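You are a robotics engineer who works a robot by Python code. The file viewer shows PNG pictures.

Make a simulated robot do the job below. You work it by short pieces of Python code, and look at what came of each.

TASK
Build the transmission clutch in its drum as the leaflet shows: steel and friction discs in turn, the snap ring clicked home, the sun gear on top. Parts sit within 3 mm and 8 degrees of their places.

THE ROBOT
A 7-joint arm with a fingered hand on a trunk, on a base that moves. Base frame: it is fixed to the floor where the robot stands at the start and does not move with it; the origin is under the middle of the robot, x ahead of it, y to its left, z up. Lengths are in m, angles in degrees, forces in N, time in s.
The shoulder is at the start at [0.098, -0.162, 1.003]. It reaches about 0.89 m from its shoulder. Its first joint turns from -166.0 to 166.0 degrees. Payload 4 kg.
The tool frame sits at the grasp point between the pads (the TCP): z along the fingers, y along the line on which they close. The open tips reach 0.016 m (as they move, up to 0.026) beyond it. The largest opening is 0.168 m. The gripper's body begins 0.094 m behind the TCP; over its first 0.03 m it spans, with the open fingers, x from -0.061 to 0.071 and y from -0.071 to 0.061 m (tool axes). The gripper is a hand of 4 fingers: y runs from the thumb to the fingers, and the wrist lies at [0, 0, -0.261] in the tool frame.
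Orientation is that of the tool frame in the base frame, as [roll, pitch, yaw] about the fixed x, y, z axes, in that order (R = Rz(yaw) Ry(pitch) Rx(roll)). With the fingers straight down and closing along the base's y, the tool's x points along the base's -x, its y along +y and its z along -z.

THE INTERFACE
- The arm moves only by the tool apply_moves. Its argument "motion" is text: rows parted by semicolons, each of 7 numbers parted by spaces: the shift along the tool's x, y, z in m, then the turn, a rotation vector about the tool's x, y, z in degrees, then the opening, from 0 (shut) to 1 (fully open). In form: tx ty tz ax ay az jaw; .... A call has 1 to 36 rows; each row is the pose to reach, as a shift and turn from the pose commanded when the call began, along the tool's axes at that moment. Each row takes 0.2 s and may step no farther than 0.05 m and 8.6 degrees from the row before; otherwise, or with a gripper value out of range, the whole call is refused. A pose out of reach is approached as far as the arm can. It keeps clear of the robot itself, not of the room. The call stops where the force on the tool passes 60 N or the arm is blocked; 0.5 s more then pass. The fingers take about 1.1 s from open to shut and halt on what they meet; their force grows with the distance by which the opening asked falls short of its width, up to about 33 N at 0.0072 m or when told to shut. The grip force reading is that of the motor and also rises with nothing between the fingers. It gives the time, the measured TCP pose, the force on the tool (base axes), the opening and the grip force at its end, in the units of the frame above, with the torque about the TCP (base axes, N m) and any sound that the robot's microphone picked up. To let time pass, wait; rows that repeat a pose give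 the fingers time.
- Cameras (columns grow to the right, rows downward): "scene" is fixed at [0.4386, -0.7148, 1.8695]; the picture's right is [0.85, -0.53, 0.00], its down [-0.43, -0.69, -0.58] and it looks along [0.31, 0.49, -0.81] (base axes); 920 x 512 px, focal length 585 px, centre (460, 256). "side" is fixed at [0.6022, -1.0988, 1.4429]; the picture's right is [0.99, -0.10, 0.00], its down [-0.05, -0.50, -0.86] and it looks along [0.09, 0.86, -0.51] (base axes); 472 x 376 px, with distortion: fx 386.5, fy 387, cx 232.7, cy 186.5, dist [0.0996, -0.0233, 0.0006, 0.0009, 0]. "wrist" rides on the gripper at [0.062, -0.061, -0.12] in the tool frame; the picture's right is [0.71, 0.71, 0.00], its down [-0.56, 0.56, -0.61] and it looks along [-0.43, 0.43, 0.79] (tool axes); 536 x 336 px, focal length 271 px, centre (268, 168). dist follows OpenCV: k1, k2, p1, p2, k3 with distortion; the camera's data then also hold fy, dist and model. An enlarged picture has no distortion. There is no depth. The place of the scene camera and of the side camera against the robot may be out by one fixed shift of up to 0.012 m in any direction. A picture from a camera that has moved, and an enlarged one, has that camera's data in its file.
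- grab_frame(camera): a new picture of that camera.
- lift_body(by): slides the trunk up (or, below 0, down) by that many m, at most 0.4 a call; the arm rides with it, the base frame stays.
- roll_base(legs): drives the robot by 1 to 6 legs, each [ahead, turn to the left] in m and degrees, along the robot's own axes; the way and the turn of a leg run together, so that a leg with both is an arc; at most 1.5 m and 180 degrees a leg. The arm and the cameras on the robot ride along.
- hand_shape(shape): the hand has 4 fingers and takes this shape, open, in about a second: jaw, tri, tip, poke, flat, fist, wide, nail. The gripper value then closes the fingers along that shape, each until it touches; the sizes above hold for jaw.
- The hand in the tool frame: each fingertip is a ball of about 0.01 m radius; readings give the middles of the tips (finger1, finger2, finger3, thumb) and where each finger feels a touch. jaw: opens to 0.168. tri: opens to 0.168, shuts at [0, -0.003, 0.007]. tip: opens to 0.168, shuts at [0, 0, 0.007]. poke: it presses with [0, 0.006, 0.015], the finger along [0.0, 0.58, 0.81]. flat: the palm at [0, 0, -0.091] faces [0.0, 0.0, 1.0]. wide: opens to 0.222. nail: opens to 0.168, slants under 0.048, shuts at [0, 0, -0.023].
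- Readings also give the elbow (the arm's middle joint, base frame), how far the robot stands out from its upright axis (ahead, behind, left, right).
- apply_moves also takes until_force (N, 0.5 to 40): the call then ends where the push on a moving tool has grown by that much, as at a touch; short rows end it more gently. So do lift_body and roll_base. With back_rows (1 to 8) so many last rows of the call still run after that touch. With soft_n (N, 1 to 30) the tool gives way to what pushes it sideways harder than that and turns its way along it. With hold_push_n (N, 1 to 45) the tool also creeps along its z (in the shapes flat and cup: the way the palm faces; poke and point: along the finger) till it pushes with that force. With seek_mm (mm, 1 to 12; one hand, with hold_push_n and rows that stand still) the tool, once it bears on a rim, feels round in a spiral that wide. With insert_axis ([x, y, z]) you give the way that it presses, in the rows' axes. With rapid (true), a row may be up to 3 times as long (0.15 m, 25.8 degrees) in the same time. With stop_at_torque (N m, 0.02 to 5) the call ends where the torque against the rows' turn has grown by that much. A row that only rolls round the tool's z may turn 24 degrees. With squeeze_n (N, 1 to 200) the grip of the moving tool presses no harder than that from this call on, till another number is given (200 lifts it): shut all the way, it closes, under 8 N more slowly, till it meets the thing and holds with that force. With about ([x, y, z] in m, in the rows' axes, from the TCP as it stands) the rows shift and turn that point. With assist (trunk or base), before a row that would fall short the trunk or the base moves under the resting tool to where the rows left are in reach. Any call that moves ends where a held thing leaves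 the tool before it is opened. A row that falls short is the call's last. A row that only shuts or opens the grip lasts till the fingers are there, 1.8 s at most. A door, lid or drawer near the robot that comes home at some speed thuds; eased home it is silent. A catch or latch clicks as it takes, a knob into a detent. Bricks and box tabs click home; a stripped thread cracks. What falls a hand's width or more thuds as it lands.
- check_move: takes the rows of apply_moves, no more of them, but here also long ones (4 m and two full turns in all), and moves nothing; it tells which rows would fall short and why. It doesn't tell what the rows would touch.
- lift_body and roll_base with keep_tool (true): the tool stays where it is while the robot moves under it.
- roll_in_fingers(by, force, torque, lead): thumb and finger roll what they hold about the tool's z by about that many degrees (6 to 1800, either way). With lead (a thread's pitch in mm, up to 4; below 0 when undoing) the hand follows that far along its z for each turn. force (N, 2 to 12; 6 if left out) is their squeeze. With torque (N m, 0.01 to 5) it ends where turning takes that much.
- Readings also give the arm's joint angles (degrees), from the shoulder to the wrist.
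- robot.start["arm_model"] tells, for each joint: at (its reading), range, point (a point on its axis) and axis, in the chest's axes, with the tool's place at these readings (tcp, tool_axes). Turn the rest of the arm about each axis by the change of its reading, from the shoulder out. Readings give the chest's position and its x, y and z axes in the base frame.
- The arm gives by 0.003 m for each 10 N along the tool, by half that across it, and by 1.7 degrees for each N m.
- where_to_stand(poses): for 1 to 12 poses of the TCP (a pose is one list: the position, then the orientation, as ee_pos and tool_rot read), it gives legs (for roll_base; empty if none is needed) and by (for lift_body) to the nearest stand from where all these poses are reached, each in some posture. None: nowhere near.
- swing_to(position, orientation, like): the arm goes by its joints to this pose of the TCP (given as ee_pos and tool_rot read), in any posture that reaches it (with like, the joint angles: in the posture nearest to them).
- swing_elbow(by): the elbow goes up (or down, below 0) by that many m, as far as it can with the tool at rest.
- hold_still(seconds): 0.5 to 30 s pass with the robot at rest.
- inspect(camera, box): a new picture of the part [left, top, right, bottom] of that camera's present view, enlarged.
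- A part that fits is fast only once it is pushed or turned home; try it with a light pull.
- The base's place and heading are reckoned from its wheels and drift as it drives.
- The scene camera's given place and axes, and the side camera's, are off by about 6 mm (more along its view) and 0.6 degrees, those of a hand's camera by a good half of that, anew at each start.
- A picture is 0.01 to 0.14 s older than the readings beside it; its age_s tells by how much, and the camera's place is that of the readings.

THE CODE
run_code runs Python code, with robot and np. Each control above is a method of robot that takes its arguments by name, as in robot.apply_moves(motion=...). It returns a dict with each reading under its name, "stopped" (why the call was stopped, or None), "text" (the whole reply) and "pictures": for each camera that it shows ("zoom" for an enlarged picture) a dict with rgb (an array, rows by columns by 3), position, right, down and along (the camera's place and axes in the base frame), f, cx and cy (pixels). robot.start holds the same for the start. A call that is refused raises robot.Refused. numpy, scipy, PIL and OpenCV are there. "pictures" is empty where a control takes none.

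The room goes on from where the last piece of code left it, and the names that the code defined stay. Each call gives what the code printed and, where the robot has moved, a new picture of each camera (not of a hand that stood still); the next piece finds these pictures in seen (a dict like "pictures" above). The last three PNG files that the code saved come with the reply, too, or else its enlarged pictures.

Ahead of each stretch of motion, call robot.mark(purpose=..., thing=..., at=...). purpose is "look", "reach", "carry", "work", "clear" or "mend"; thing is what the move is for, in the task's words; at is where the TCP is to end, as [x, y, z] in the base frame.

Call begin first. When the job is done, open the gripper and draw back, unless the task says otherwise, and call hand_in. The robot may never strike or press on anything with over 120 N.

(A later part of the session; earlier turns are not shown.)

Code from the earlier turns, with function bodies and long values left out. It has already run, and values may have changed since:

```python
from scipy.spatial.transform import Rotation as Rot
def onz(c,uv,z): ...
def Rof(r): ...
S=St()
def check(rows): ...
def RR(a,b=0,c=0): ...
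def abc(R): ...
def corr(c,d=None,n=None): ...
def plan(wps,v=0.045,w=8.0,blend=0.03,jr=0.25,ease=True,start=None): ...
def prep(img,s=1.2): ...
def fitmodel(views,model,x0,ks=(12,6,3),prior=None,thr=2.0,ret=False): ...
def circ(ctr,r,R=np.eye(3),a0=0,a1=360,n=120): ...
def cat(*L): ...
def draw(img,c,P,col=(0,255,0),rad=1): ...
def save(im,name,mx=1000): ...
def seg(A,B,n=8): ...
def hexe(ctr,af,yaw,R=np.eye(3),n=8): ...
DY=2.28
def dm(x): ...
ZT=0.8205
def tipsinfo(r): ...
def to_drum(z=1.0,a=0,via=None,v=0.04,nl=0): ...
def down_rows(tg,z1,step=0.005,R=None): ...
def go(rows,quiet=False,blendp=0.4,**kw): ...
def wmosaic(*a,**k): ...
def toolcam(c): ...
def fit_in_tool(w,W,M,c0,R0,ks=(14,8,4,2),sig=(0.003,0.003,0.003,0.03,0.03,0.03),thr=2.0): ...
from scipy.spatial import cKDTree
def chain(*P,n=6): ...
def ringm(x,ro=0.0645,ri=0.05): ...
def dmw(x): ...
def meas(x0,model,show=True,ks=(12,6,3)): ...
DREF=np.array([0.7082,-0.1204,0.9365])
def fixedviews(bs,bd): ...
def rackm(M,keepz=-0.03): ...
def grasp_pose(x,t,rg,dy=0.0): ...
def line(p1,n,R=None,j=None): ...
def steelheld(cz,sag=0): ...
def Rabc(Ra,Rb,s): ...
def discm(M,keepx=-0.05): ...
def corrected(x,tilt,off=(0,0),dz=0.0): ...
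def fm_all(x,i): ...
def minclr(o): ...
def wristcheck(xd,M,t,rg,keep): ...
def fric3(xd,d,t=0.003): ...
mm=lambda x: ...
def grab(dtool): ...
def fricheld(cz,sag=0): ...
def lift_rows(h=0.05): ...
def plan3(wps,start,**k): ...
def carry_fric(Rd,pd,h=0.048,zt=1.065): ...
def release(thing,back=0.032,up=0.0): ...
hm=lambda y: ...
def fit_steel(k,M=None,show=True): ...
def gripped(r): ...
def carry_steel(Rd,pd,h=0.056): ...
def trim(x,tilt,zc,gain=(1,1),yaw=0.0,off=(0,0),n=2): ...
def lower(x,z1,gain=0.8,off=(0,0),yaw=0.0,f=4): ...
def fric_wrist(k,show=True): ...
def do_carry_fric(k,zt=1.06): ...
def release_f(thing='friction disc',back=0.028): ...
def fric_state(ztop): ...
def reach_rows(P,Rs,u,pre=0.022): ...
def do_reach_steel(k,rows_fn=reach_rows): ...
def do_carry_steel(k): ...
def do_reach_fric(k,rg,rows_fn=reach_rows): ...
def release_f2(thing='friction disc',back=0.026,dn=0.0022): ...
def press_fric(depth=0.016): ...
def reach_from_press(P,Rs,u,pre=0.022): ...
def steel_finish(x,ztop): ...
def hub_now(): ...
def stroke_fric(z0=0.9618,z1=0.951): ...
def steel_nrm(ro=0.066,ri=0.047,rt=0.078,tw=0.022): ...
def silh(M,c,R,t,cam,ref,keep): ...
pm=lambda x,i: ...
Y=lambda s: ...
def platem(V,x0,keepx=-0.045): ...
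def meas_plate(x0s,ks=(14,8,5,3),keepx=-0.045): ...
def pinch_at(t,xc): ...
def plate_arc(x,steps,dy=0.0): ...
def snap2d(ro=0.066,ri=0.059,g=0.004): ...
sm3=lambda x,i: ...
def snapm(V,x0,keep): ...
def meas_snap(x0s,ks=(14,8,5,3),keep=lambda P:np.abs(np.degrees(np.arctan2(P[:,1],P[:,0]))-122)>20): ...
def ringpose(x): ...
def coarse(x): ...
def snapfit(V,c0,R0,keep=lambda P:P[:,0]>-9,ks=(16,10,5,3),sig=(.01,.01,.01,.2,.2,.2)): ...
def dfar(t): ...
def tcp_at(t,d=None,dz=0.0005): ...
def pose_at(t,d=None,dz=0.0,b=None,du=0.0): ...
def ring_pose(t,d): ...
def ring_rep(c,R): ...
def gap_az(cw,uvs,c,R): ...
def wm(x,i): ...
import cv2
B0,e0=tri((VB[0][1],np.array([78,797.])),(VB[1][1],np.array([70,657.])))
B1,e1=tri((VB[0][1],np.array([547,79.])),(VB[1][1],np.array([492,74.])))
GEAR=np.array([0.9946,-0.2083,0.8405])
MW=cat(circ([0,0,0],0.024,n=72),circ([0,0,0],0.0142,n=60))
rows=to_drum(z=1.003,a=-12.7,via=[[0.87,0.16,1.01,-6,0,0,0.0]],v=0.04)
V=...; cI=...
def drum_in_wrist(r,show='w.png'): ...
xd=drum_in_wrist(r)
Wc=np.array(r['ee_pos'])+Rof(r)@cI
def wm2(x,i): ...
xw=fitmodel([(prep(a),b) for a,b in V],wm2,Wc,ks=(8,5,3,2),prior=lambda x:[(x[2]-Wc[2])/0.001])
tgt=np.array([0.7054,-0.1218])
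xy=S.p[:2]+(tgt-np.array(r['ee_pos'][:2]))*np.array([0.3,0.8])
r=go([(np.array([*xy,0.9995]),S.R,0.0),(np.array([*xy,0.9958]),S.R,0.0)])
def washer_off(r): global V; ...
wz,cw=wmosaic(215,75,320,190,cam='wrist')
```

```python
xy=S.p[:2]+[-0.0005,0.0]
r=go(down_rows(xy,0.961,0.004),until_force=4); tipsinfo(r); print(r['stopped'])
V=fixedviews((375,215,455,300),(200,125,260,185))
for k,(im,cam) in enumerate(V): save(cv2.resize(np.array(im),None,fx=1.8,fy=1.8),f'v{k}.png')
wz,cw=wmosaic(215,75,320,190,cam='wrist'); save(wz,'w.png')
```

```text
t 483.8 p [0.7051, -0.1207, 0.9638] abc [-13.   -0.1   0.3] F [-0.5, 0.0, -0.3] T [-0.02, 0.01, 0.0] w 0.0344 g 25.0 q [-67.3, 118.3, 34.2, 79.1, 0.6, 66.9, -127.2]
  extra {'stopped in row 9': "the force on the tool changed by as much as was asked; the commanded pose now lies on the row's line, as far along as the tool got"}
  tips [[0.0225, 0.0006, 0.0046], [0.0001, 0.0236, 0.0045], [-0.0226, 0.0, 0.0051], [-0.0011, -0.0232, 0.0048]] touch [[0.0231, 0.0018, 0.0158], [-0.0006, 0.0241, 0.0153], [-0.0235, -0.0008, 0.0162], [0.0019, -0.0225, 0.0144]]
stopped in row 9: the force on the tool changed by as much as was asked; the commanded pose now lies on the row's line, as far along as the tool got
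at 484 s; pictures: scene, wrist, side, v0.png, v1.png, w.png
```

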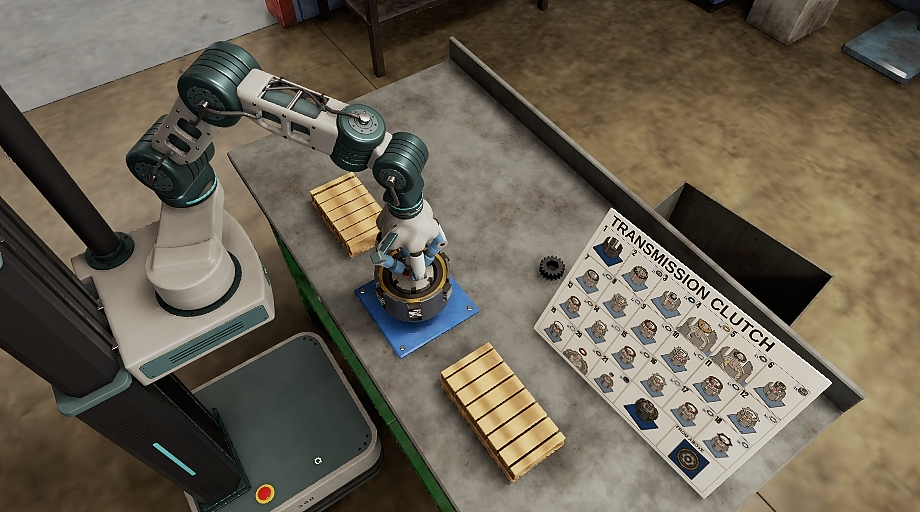

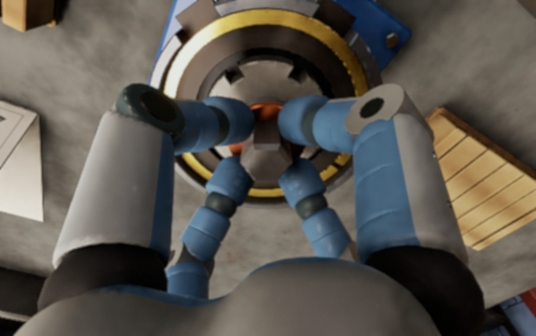

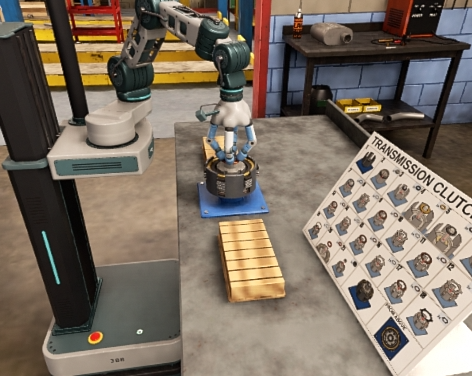

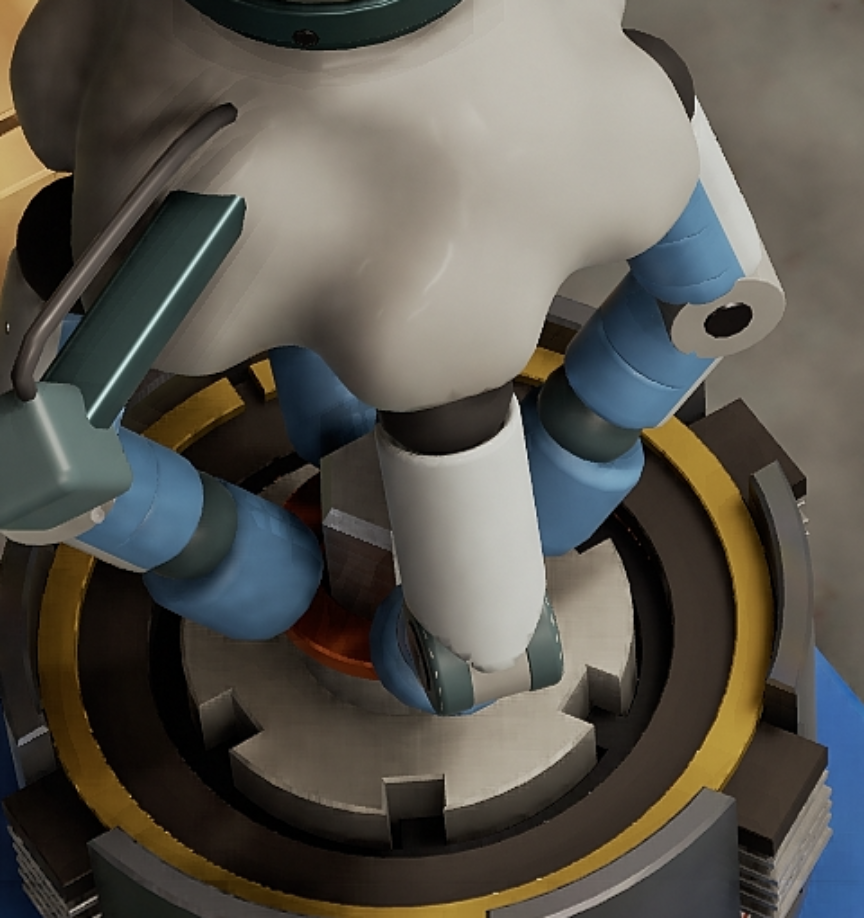

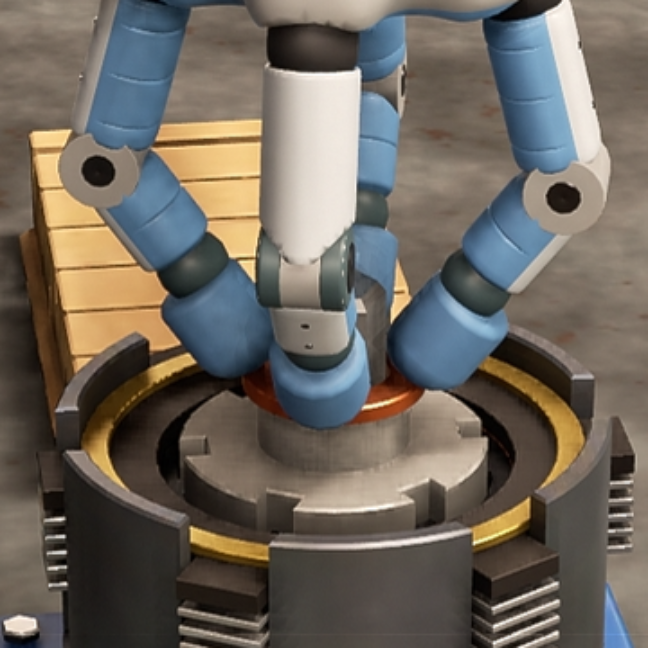

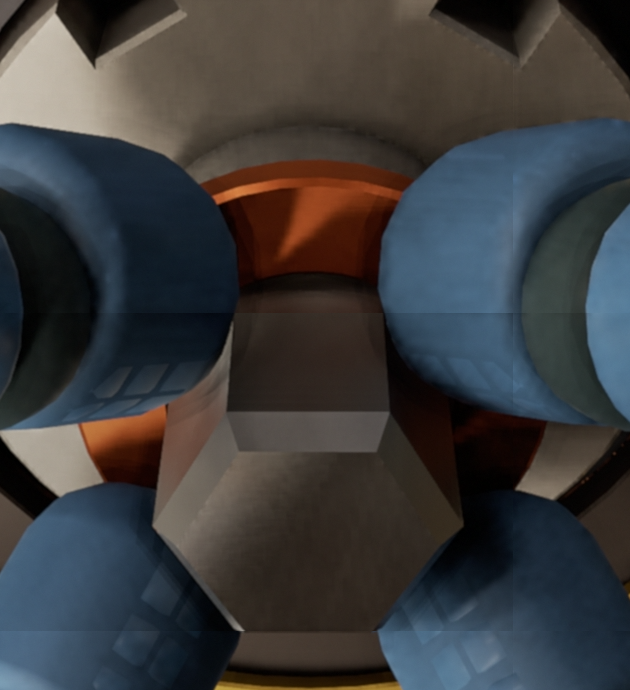

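```python
AG=-46.8
bd=np.vstack([B0+(B1-B0)*s+np.array([0.047,-0.41,0])/0.4127*t for s in np.linspace(0,1,80) for t in (0,0.01,0.02,0.04,0.08)]); TB=cKDTree(bd)
def board_clear(rows):
    m=[]
    for p,R,j in rows:
        parts=[(np.array([[0,0,z] for z in np.linspace(-0.1,-0.3,12)]),0.064),(np.array([[0.062,-0.061,-0.12],[0.075,-0.075,-0.15]]),0.03)]+[(chain(d*0.045+[0,0,-0.1],d*(0.048+0.055*j)+[0,0,-0.045],d*(0.009+0.084*j)+[0,0,0.005]),0.014) for d in np.array([[1,0,0],[0,1,0],[-1,0,0],[0,-1,0.]])]
        m.append(min(TB.query(P@R.T+p)[0].min()-rad for P,rad in parts))
    return np.round(m,3)
p0=S.p.copy(); G0=GEAR[:2]+[-0.0015,-0.0015]; jg=0.42
rel=[(p0,S.R,0.28),(p0,S.R,0.36),(p0+[0,0,0.004],S.R,0.38)]
W=[[p0[0],p0[1],1.012,-14,0,0,0.40],[0.81,-0.135,1.012,-30,0,0,jg],[G0[0]-0.02,G0[1]+0.016,0.945,AG,0,0,jg],[G0[0],G0[1],0.89,AG,0,0,jg]]
rows=rel+plan(W,start=np.r_[rel[-1][0],abc(S.R),0.38],blend=0.035)
print(len(rows),board_clear(rows+[(np.array([*G0,z]),RR(AG),jg) for z in (0.87,0.85,0.84)])); ck=check(rows+[(np.array([*G0,0.838]),RR(AG),jg)]); print(ck)
for p,R,j in rows: print(p.round(3),abc(R).round(0),round(j,2))
```

```text
14 [0.23  0.227 0.227 0.232 0.23  0.196 0.162 0.126 0.09  0.06  0.045 0.029 0.019 0.014 0.014 0.014 0.014]
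every row is in reach
fingertips at the last pose, as now bent (base frame): [[0.978, -0.193, 0.835], [1.011, -0.193, 0.835], [1.01, -0.226, 0.835], [0.977, -0.225, 0.835]]
[ 0.706 -0.122  0.964] [-13.   0.   0.] 0.28
[ 0.706 -0.122  0.964] [-13.   0.   0.] 0.36
[ 0.706 -0.122  0.968] [-13.   0.   0.] 0.38
[ 0.707 -0.122  0.982] [-13.   0.   0.] 0.39
[ 0.719 -0.124  1.009] [-16.   0.   0.] 0.4
[ 0.759 -0.129  1.012] [-22.   0.   0.] 0.41
[ 0.8   -0.134  1.011] [-28.   0.   0.] 0.42
[ 0.839 -0.145  1.   ] [-33.   0.   0.] 0.42
[ 0.875 -0.158  0.985] [-37.   0.   0.] 0.42
[ 0.911 -0.171  0.97 ] [-40.   0.   0.] 0.42
[ 0.947 -0.185  0.955] [-44.   0.   0.] 0.42
[ 0.977 -0.198  0.931] [-47.   0.   0.] 0.42
[ 0.988 -0.206  0.903] [-47.   0.   0.] 0.42
[ 0.993 -0.21   0.89 ] [-47.   0.   0.] 0.42
at 484 s; pictures: scene, wrist, side
```

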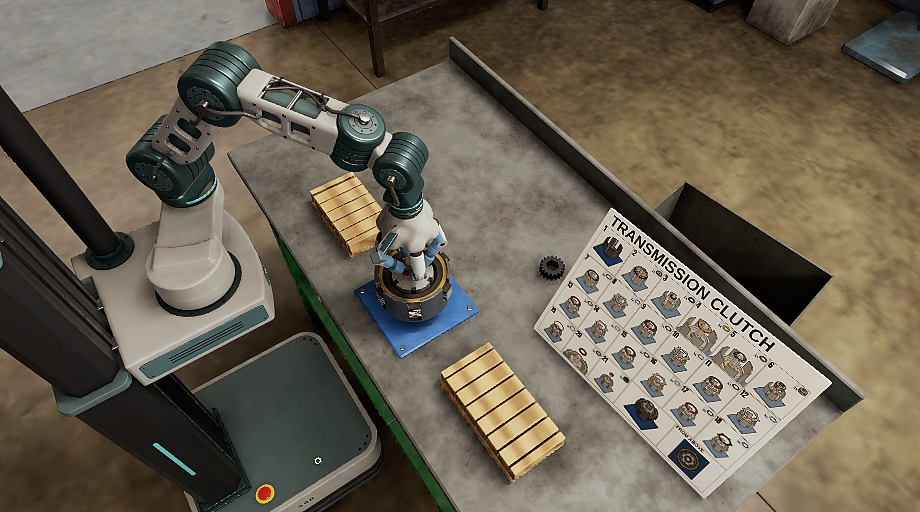

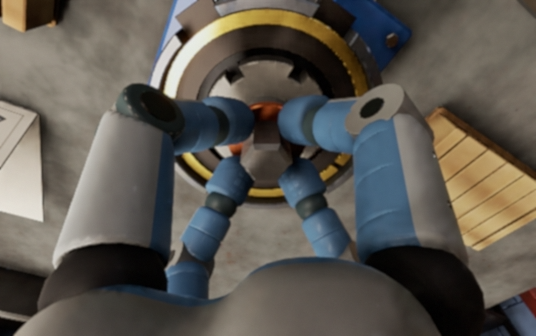

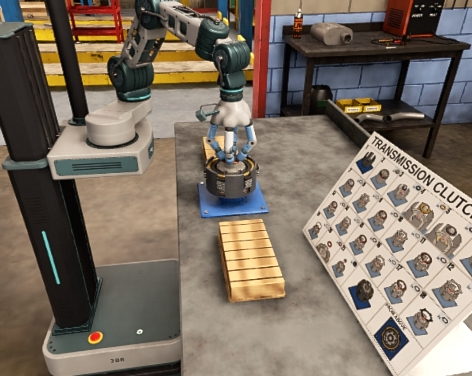

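```python
robot.mark(purpose='clear',thing='red washer',at=[p0[0],p0[1],1.01])
r=go(rel,quiet=True); tipsinfo(r)
robot.mark(purpose='reach',thing='sun gear',at=[G0[0],G0[1],0.84])
rows=plan(W,blend=0.035)
r=go(rows); tipsinfo(r)
V=fixedviews((375,215,455,300),(200,125,260,185))
xw=fitmodel([(prep(a),b) for a,b in V],wm2,[DREF[0],DREF[1],0.9467],ks=(6,4,3,2)); print(xw-DREF,xw[2])
save(np.hstack([cv2.resize(np.array(draw(im,cam,wm2(xw,k)[0])),(560,580)) for k,(im,cam) in enumerate(V)]),'v0.png')
wz,cw=wmosaic(200,40,340,170,cam='wrist'); cc=corr(cw)
def gm(x,i): return hexe([x[0],x[1],0.8405],x[3],x[2])
xg=fitmodel([(prep(wz),cc)],gm,[G0[0],G0[1],3.0,0.025],ks=(20,10,5,3))
save(draw(np.clip((wz/255.)**0.6*255,0,255).astype(np.uint8),cc,gm(xg,0)[0]),'w.png')
VB=fixedviews((480,130,680,330),(250,60,400,230)); save(np.hstack([cv2.resize(np.array(im),(560,600),interpolation=cv2.INTER_AREA) for im,cam in VB]),'v1.png')
```

```text
tips [[0.0409, 0.0001, 0.0064], [-0.0007, 0.0407, 0.0073], [-0.0417, -0.0002, 0.0066], [0.0001, -0.0413, 0.0071]] touch None
t 488.3 p [0.9933, -0.2109, 0.8921] abc [-46.7   0.1   0.1] F [-0.6, -0.2, -0.2] T [0.0, 0.0, -0.02] w 0.0686 g 0.1 q [3.9, 27.5, 70.9, 25.7, -0.5, 83.3, -72.7]
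  tips [[0.0444, 0.0003, 0.0073], [0.0005, 0.0438, 0.0074], [-0.0432, -0.0005, 0.0068], [0.0004, -0.0453, 0.0077]] touch None
fit [ 0.7084 -0.1203  0.9476] n 280 inl 266 med 0.45
[0.0002 0.0001 0.0111] 0.9475697828580181
fit [ 0.9923 -0.2109  2.9911  0.0251] n 48 inl 48 med 0.02
at 488 s; pictures: scene, wrist, side, v0.png, w.png, v1.png
```

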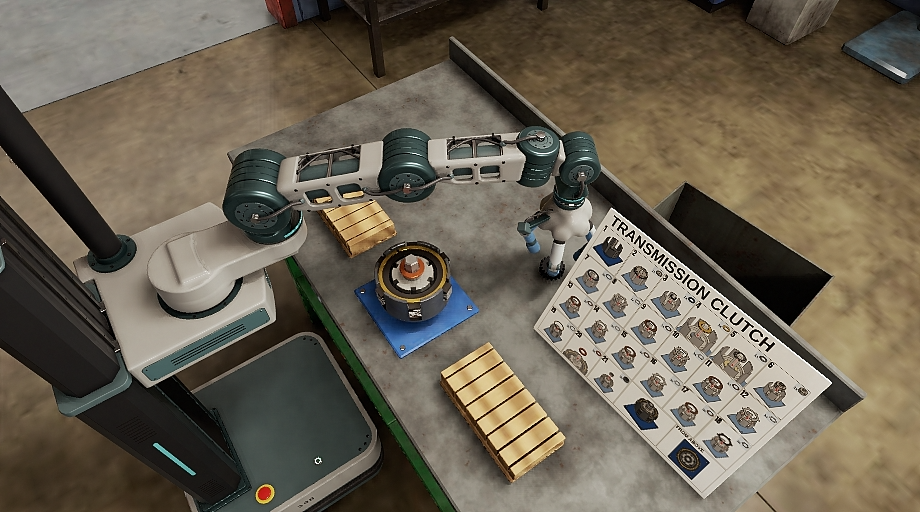

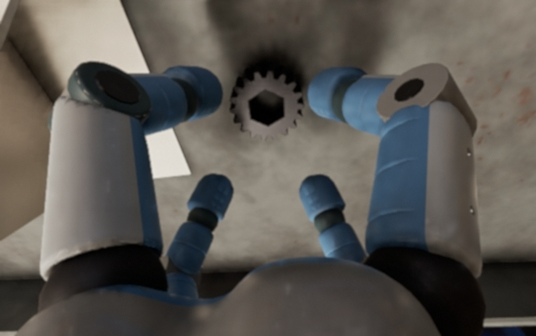

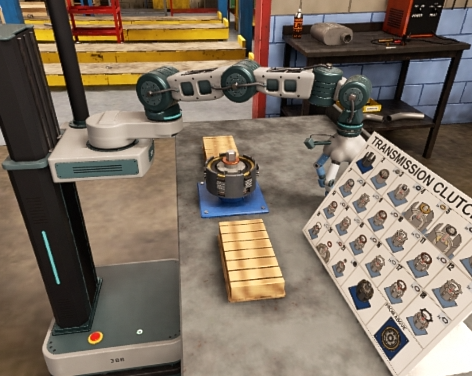

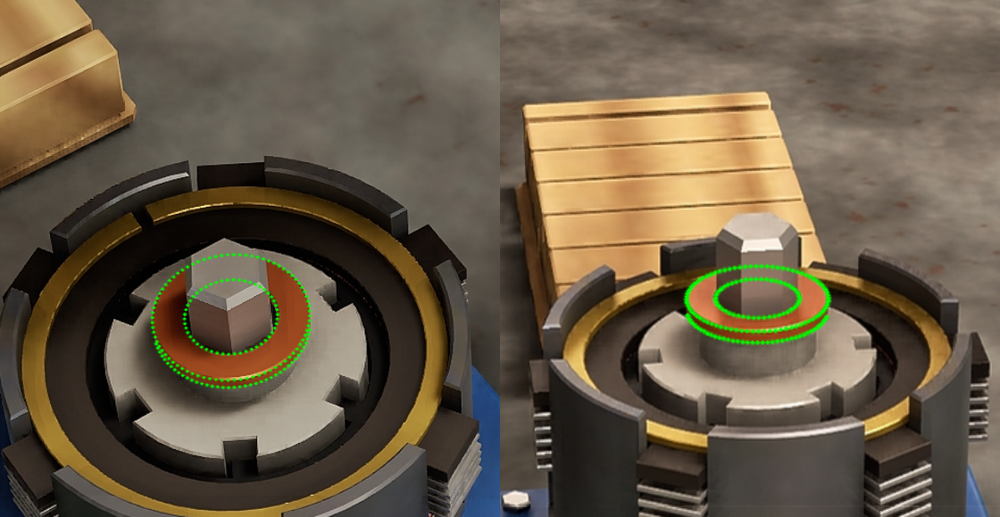

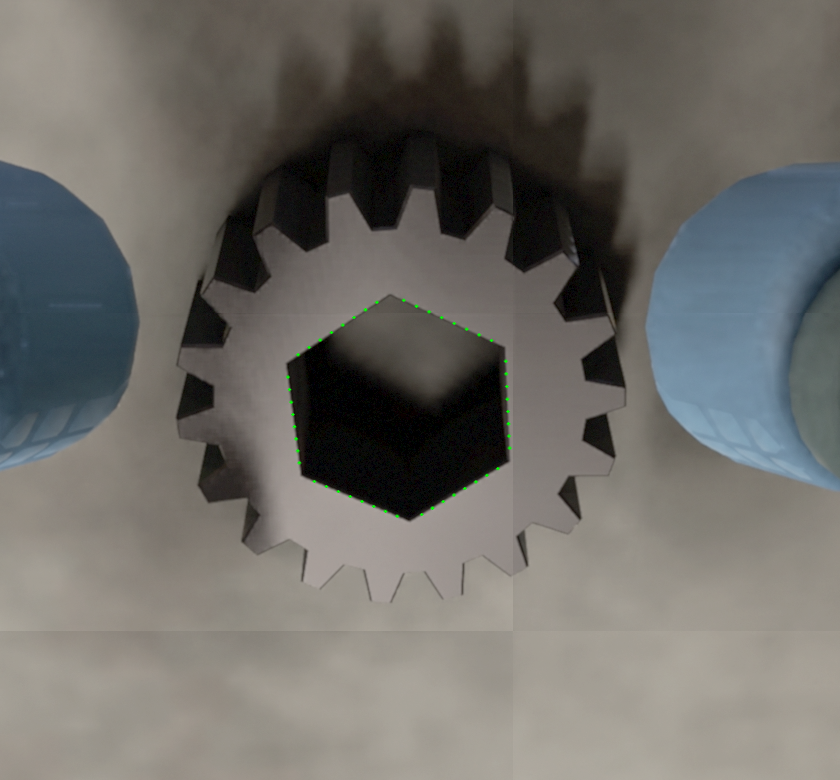

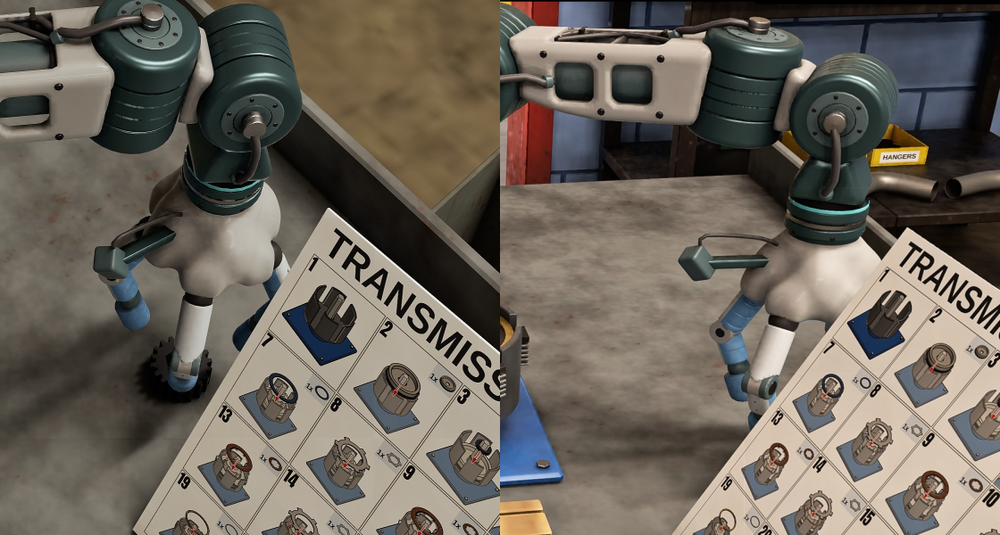

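```python
wf=robot.grab_frame(camera='wrist')
wz0,cw0=wmosaic(0,0,220,260,cam='wrist'); c0_=corr(cw0); k=wz0.shape[1]/220
print('foot corners',[onz(c0_,np.array(u)*k,ZT+0.003).round(3) for u in [(190,174),(121,0),(152,178)]])
xy=S.p[:2]+(xg[:2]+[0.0003,0.0005]-np.array(r['ee_pos'][:2]))*0.7; R=RR(AG)
rows=[(np.array([*xy,z]),R,0.42) for z in (0.875,0.860,0.849,0.842,0.8395)]
r=go(rows); tipsinfo(r)
if abs(np.array(r['wrist_force'])).max()<6:
    r=go([(S.p,S.R,0.0)]*5,squeeze_n=30); tipsinfo(r)
```

```text
foot corners [array([ 1.064, -0.284,  0.824]), array([ 0.927, -0.298,  0.824]), array([ 1.068, -0.32 ,  0.824])]
t 489.6 p [0.9924, -0.2084, 0.8377] abc [-46.7   0.1   0.1] F [0.6, -1.1, 1.5] T [0.0, 0.0, 0.02] w 0.0687 g 0.0 q [1.9, 30.1, 75.2, 28.6, -0.3, 76.2, -73.4]
  tips [[0.0444, 0.0003, 0.0073], [0.0005, 0.0438, 0.0074], [-0.0432, -0.0005, 0.0068], [0.0004, -0.0453, 0.0077]] touch [[0.0469, -0.0004, 0.0187], None, [-0.0468, -0.0008, 0.0179], None]
t 491.9 p [0.9939, -0.2085, 0.838] abc [-46.7   0.1   0.1] F [-0.8, 0.3, -0.5] T [-0.02, 0.02, 0.02] w 0.0474 g 30.0 q [2.2, 29.6, 75.2, 28.4, -0.3, 76.4, -73.3]
  extra {'mean force': [-0.3, -0.04, 1.69]}
  tips [[0.0321, -0.0008, 0.0074], [0.0002, 0.0295, 0.0056], [-0.0319, -0.0005, 0.0062], [-0.0004, -0.0327, 0.0058]] touch [[0.0264, -0.0013, 0.0067], [-0.0002, 0.0239, 0.0061], [-0.0259, -0.0006, 0.007], [-0.0004, -0.027, 0.0061]]
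at 492 s; pictures: scene, wrist, side, 1804_zoom.png, 1805_zoom.png, 1806_zoom.png
```

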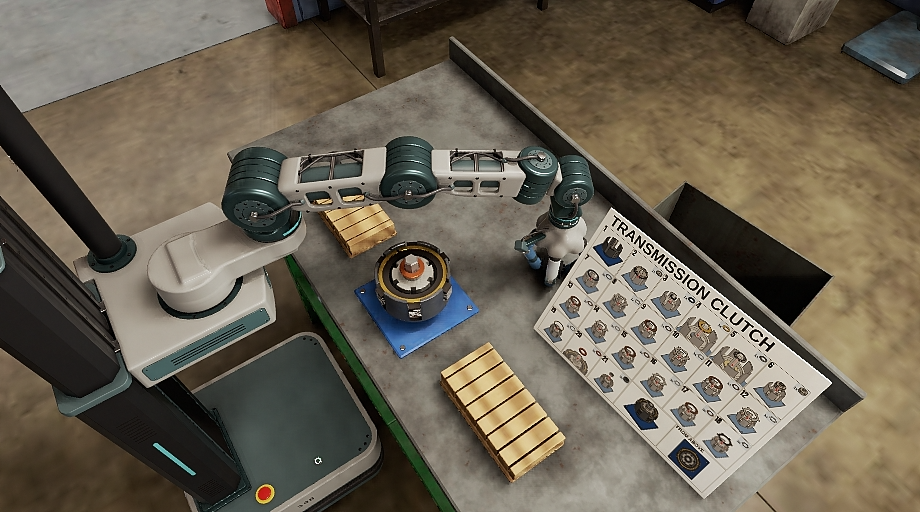

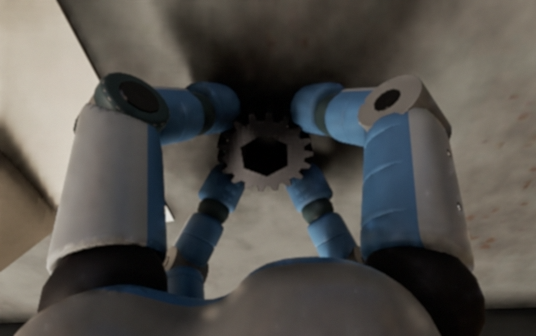

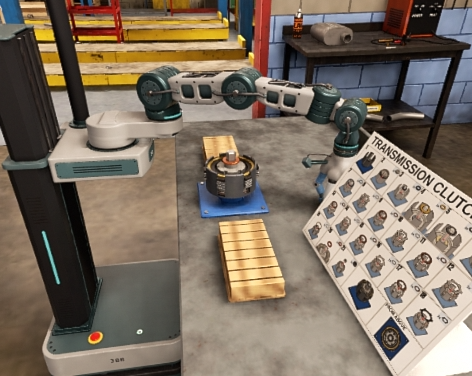

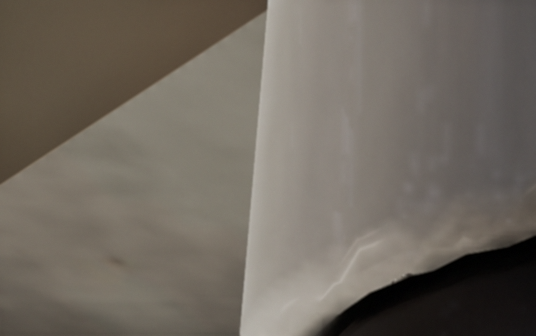

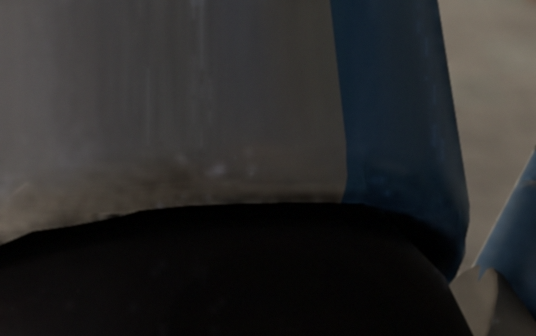

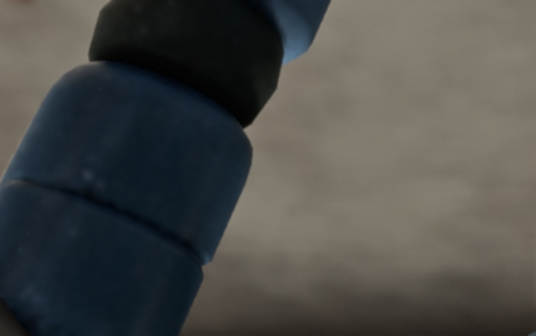

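```python
def gear_in_tool(r,x0,show=None):
    wz,cw=wmosaic(210,100,325,205,cam='wrist'); tc=toolcam(cw)
    wz=np.clip((wz/255.)**0.55*255,0,255).astype(np.uint8)
    def m(x,i):
        R=Rot.from_rotvec([x[4],x[5],0]).as_matrix()
        L=[hexe(x[:3],0.0251,x[3],R,n=10)]
        for k in range(18):
            a=np.radians(x[3]+10+20*k); u=np.array([np.cos(a),np.sin(a),0]); t=np.array([-u[1],u[0],0])
            L.append(seg(x[:3]+R@(0.0262*u-0.0007*t),x[:3]+R@(0.0262*u+0.0007*t),2))
        return cat(*L)
    x=fitmodel([(prep(wz),tc)],m,x0,ks=(12,8,4,3),prior=lambda x:[(x[2]-x0[2])/0.001,x[4]/0.01,x[5]/0.01])
    if show: save(draw(wz,tc,m(x,0)[0]),show)
    v=Rof(r)@np.array([np.cos(np.radians(x[3])),np.sin(np.radians(x[3])),0]); yaw=(np.degrees(np.arctan2(v[1],v[0]))+30)%60-30
    print('gear yaw in room',yaw.round(2)); return x,yaw
v=Rof(r).T@np.array([np.cos(np.radians(3)),np.sin(np.radians(3)),0]); y0=np.degrees(np.arctan2(v[1],v[0]))%60
xG,yawG=gear_in_tool(r,np.array([0.0,-0.0016,-0.0025,y0,0,0]),'w.png')
AP=abc(Rof(r))[0]+(DY-yawG); print(AP)
TC=np.array([0.7064,-0.1224])-(RR(AP)@np.array([xG[0],xG[1],0]))[:2]; print(TC)
p0=S.p.copy()
L=[(p0+[0,0,d],S.R,0.0) for d in (0.004,0.012)]
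rows=L+plan([[p0[0]-0.004,p0[1]+0.004,0.885,AG,0,0,0],[0.955,-0.18,0.95,AG,0,0,0],[0.82,-0.14,1.015,AP,0,0,0],[TC[0]+0.012,TC[1]-0.002,1.016,AP,0,0,0],[TC[0],TC[1],1.002,AP,0,0,0]],start=np.r_[L[-1][0],abc(S.R),0],blend=0.03,v=0.04)
print(board_clear([(p,R,0.27) for p,R,j in rows])); ck=check(rows); print(ck)
if ck.startswith('every') and abs(AP-AG)<6:
    robot.mark(purpose='carry',thing='sun gear',at=[TC[0],TC[1],0.965])
    r=go(rows); tipsinfo(r); print(r['stopped'])
    xG,yawG=gear_in_tool(r,xG,'w.png')
    V=fixedviews((375,215,455,300),(200,125,260,185))
    for k,(im,cam) in enumerate(V): save(cv2.resize(np.array(im),None,fx=1.8,fy=1.8),f'v{k}.png')
```

```text
fit [-0.0003 -0.0022 -0.004  10.364   0.0097  0.0019] n 95 inl 91 med 0.09
gear yaw in room 2.94
-47.356201074671056
[ 0.7079 -0.1207]
[0.015 0.015 0.017 0.023 0.036 0.053 0.064 0.088 0.119 0.152 0.183 0.214 0.234 0.24 ]
every row is in reach
fingertips at the last pose, as now bent (base frame): [[0.686, -0.097, 0.995], [0.73, -0.1, 0.997], [0.729, -0.144, 0.996], [0.683, -0.142, 0.997]]
t 495.2 p [0.7068, -0.1205, 1.0036] abc [-47.6   0.   -0.2] F [0.0, 0.3, -2.2] T [0.0, 0.01, 0.02] w 0.0477 g 30.4 q [-59.8, 112.0, 27.0, 82.1, -0.1, 70.9, -93.0]
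  tips [[0.0322, 0.0005, 0.0062], [0.0002, 0.0295, 0.0056], [-0.0319, -0.0005, 0.0062], [-0.0004, -0.0327, 0.0058]] touch [[0.026, -0.0009, 0.0057], [-0.0003, 0.024, 0.0066], [-0.0257, -0.0016, 0.0061], [0.0003, -0.0266, 0.0059]]
None
fit [-0.0005 -0.0022 -0.0041 10.3695  0.0084  0.0028] n 92 inl 89 med 0.08
gear yaw in room 2.03
at 495 s; pictures: scene, wrist, side, w.png, v0.png, v1.png
```

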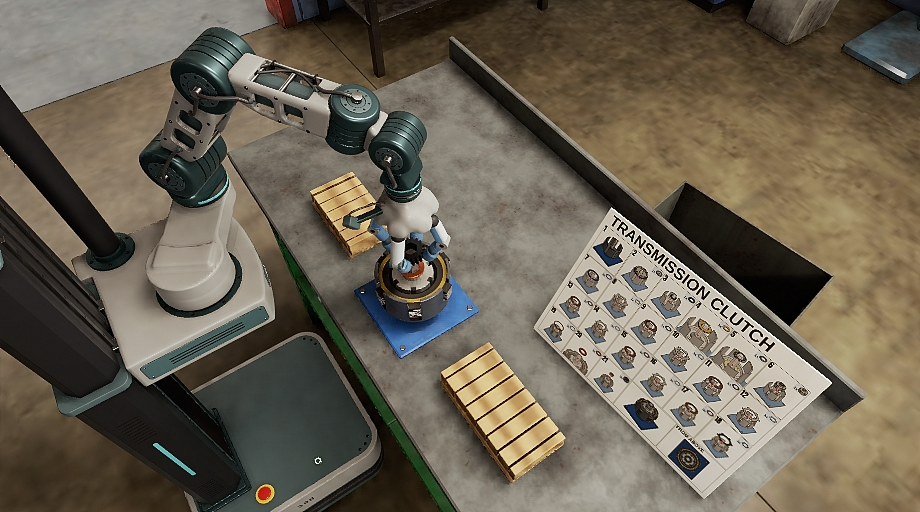

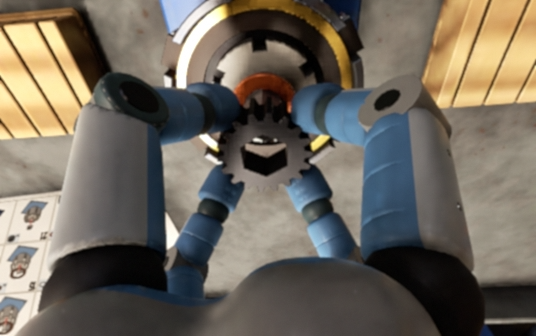

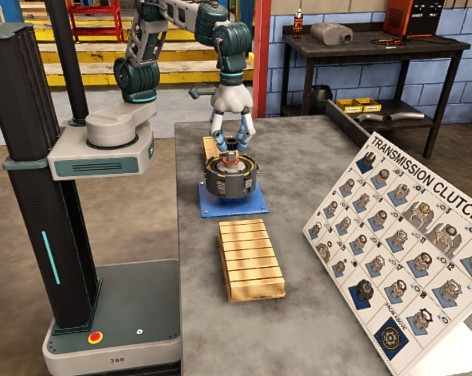

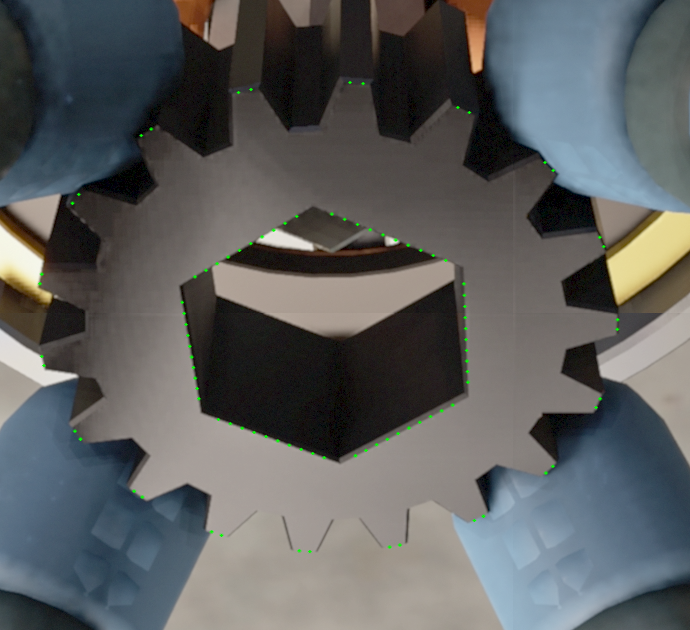

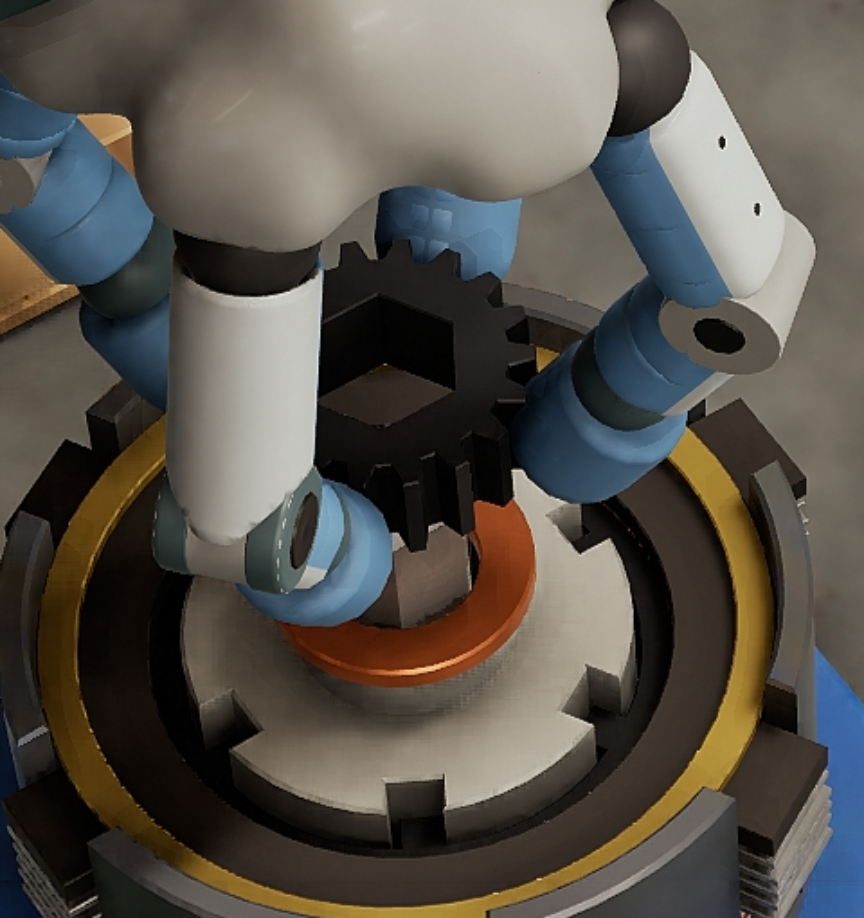

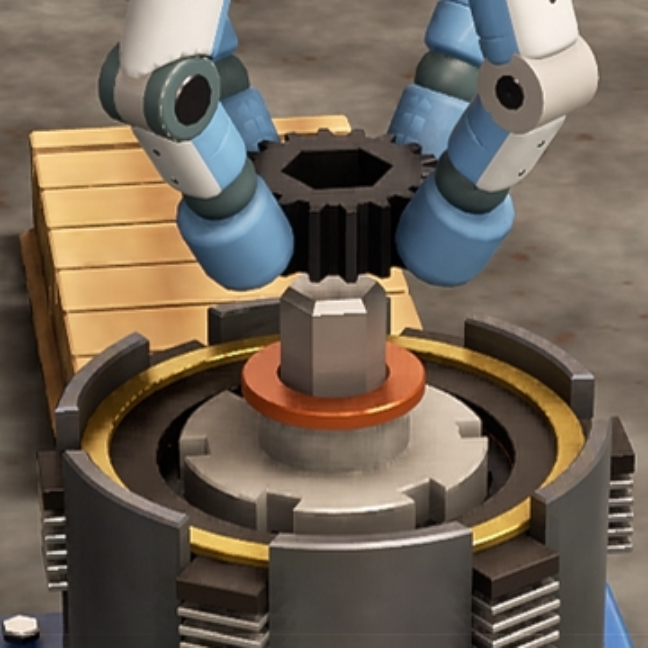

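```python
def gear_fixed(V,x0,show=True):
    G=[(prep(np.clip((a/255.)**0.6*255,0,255).astype(np.uint8)),b) for a,b in V]
    x=fitmodel(G,lambda x,i:hexe(x[:3],0.0251,x[3],n=10),x0,ks=(8,5,3,2),thr=1.0)
    if show:
        for k,(im,cam) in enumerate(V):
            P=np.vstack([hexe(x[:3],0.0251,x[3],n=6)[0],hexe([*DREF[:2],0.9705],0.024,DY,n=4)[0]])
            save(cv2.resize(np.array(draw(np.clip((im/255.)**0.7*255,0,255).astype(np.uint8),cam,P)),None,fx=1.8,fy=1.8),f'v{k}.png')
    print('fixed offset',(x[:3]-DREF).round(4),'top z',x[2].round(4),'yaw',x[3].round(2)); return x
Gc=np.array(r['ee_pos'])+Rof(r)@xG[:3]; print(Gc)
xf=gear_fixed(V,[Gc[0]+0.002,Gc[1]+0.001,Gc[2]-0.0015,2.0])
xd=drum_in_wrist(r); print('wrist offset',Gc[:2]-xd[:2],xd[2])
```

```text
[ 0.7055 -0.1223  1.0077]
fit [ 0.7096 -0.1193  1.0052  2.1522] n 107 inl 107 med 0.47
fixed offset [0.0014 0.0011 0.0687] top z 1.0052 yaw 2.15
fit [ 0.7065 -0.122  -0.0009] n 134 inl 114 med 0.86
wrist offset [-0.001  -0.0003] -0.0008613592925403255
at 495 s; pictures: v0.png, v1.png, w.png
```

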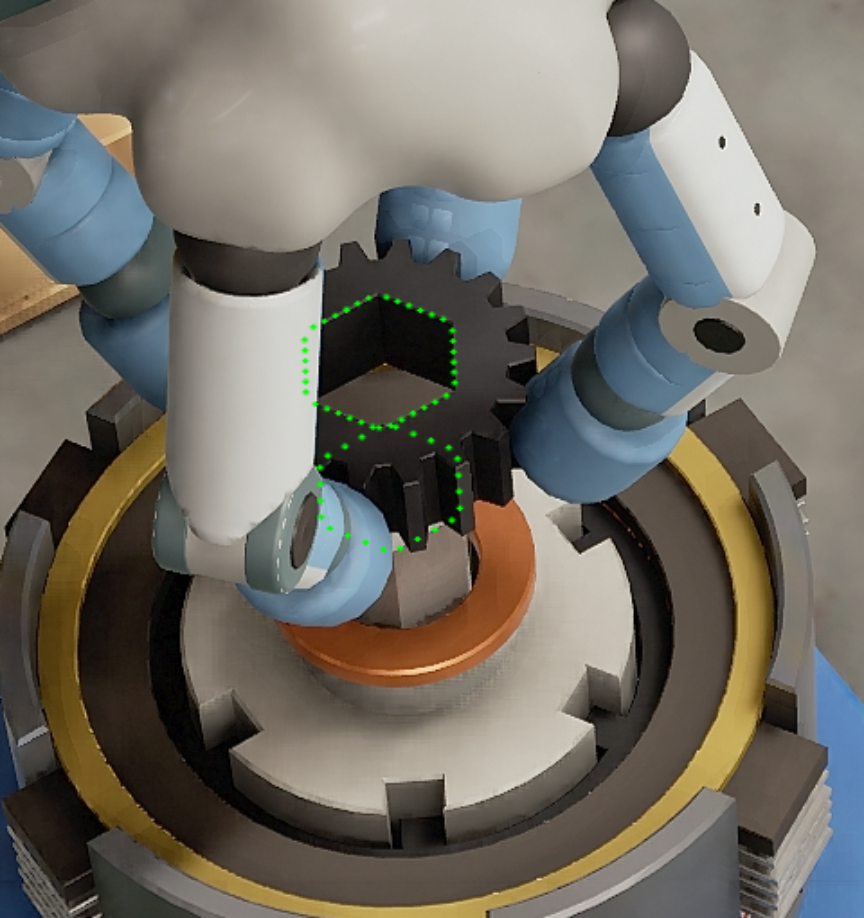

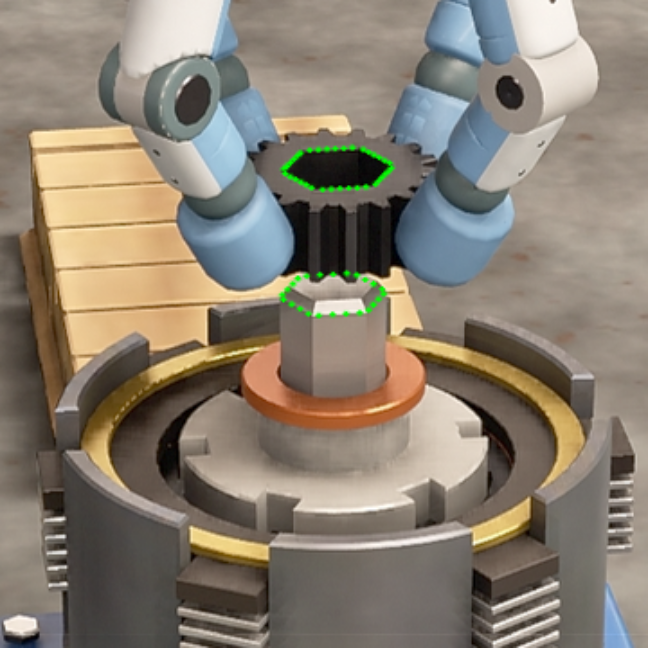

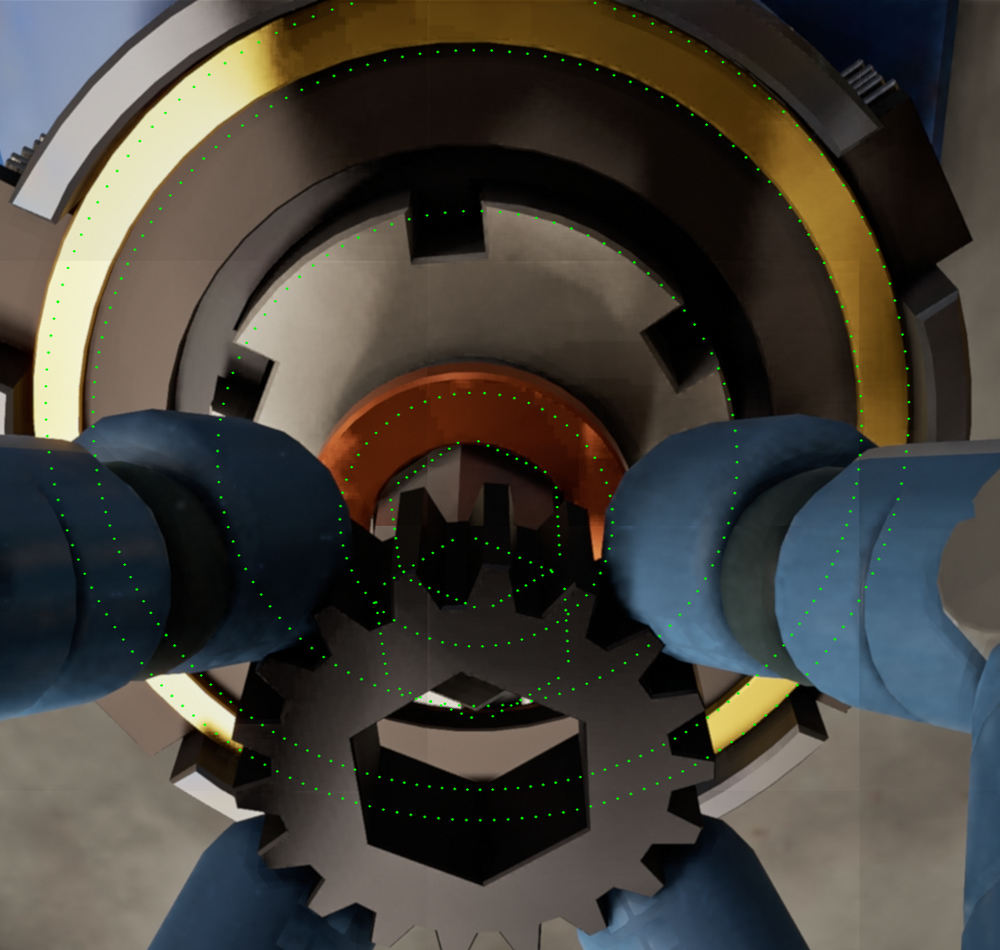

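```python
xy=S.p[:2]+np.array([-0.0012,-0.001])*np.array([0.9,0.8])
r=go([(np.array([*xy,0.998]),S.R,0.0),(np.array([*xy,0.9948]),S.R,0.0)])
V=fixedviews((375,215,455,300),(200,125,260,185))
Gc=np.array(r['ee_pos'])+Rof(r)@xG[:3]
xf=gear_fixed(V,[Gc[0]+0.0041,Gc[1]+0.003,Gc[2]-0.0025,2.0])
```

```text
t 496.2 p [0.7071, -0.121, 0.9927] abc [-47.6   0.   -0.1] F [0.0, 0.0, -1.1] T [0.01, -0.02, 0.01] w 0.0477 g 30.0 q [-59.9, 112.2, 27.8, 82.7, 0.1, 69.5, -93.2]
fit [ 0.7097 -0.1207  0.9957  2.3153] n 107 inl 106 med 0.48
fixed offset [ 0.0015 -0.0003  0.0592] top z 0.9957 yaw 2.32
at 496 s; pictures: scene, wrist, side, v0.png, v1.png
```

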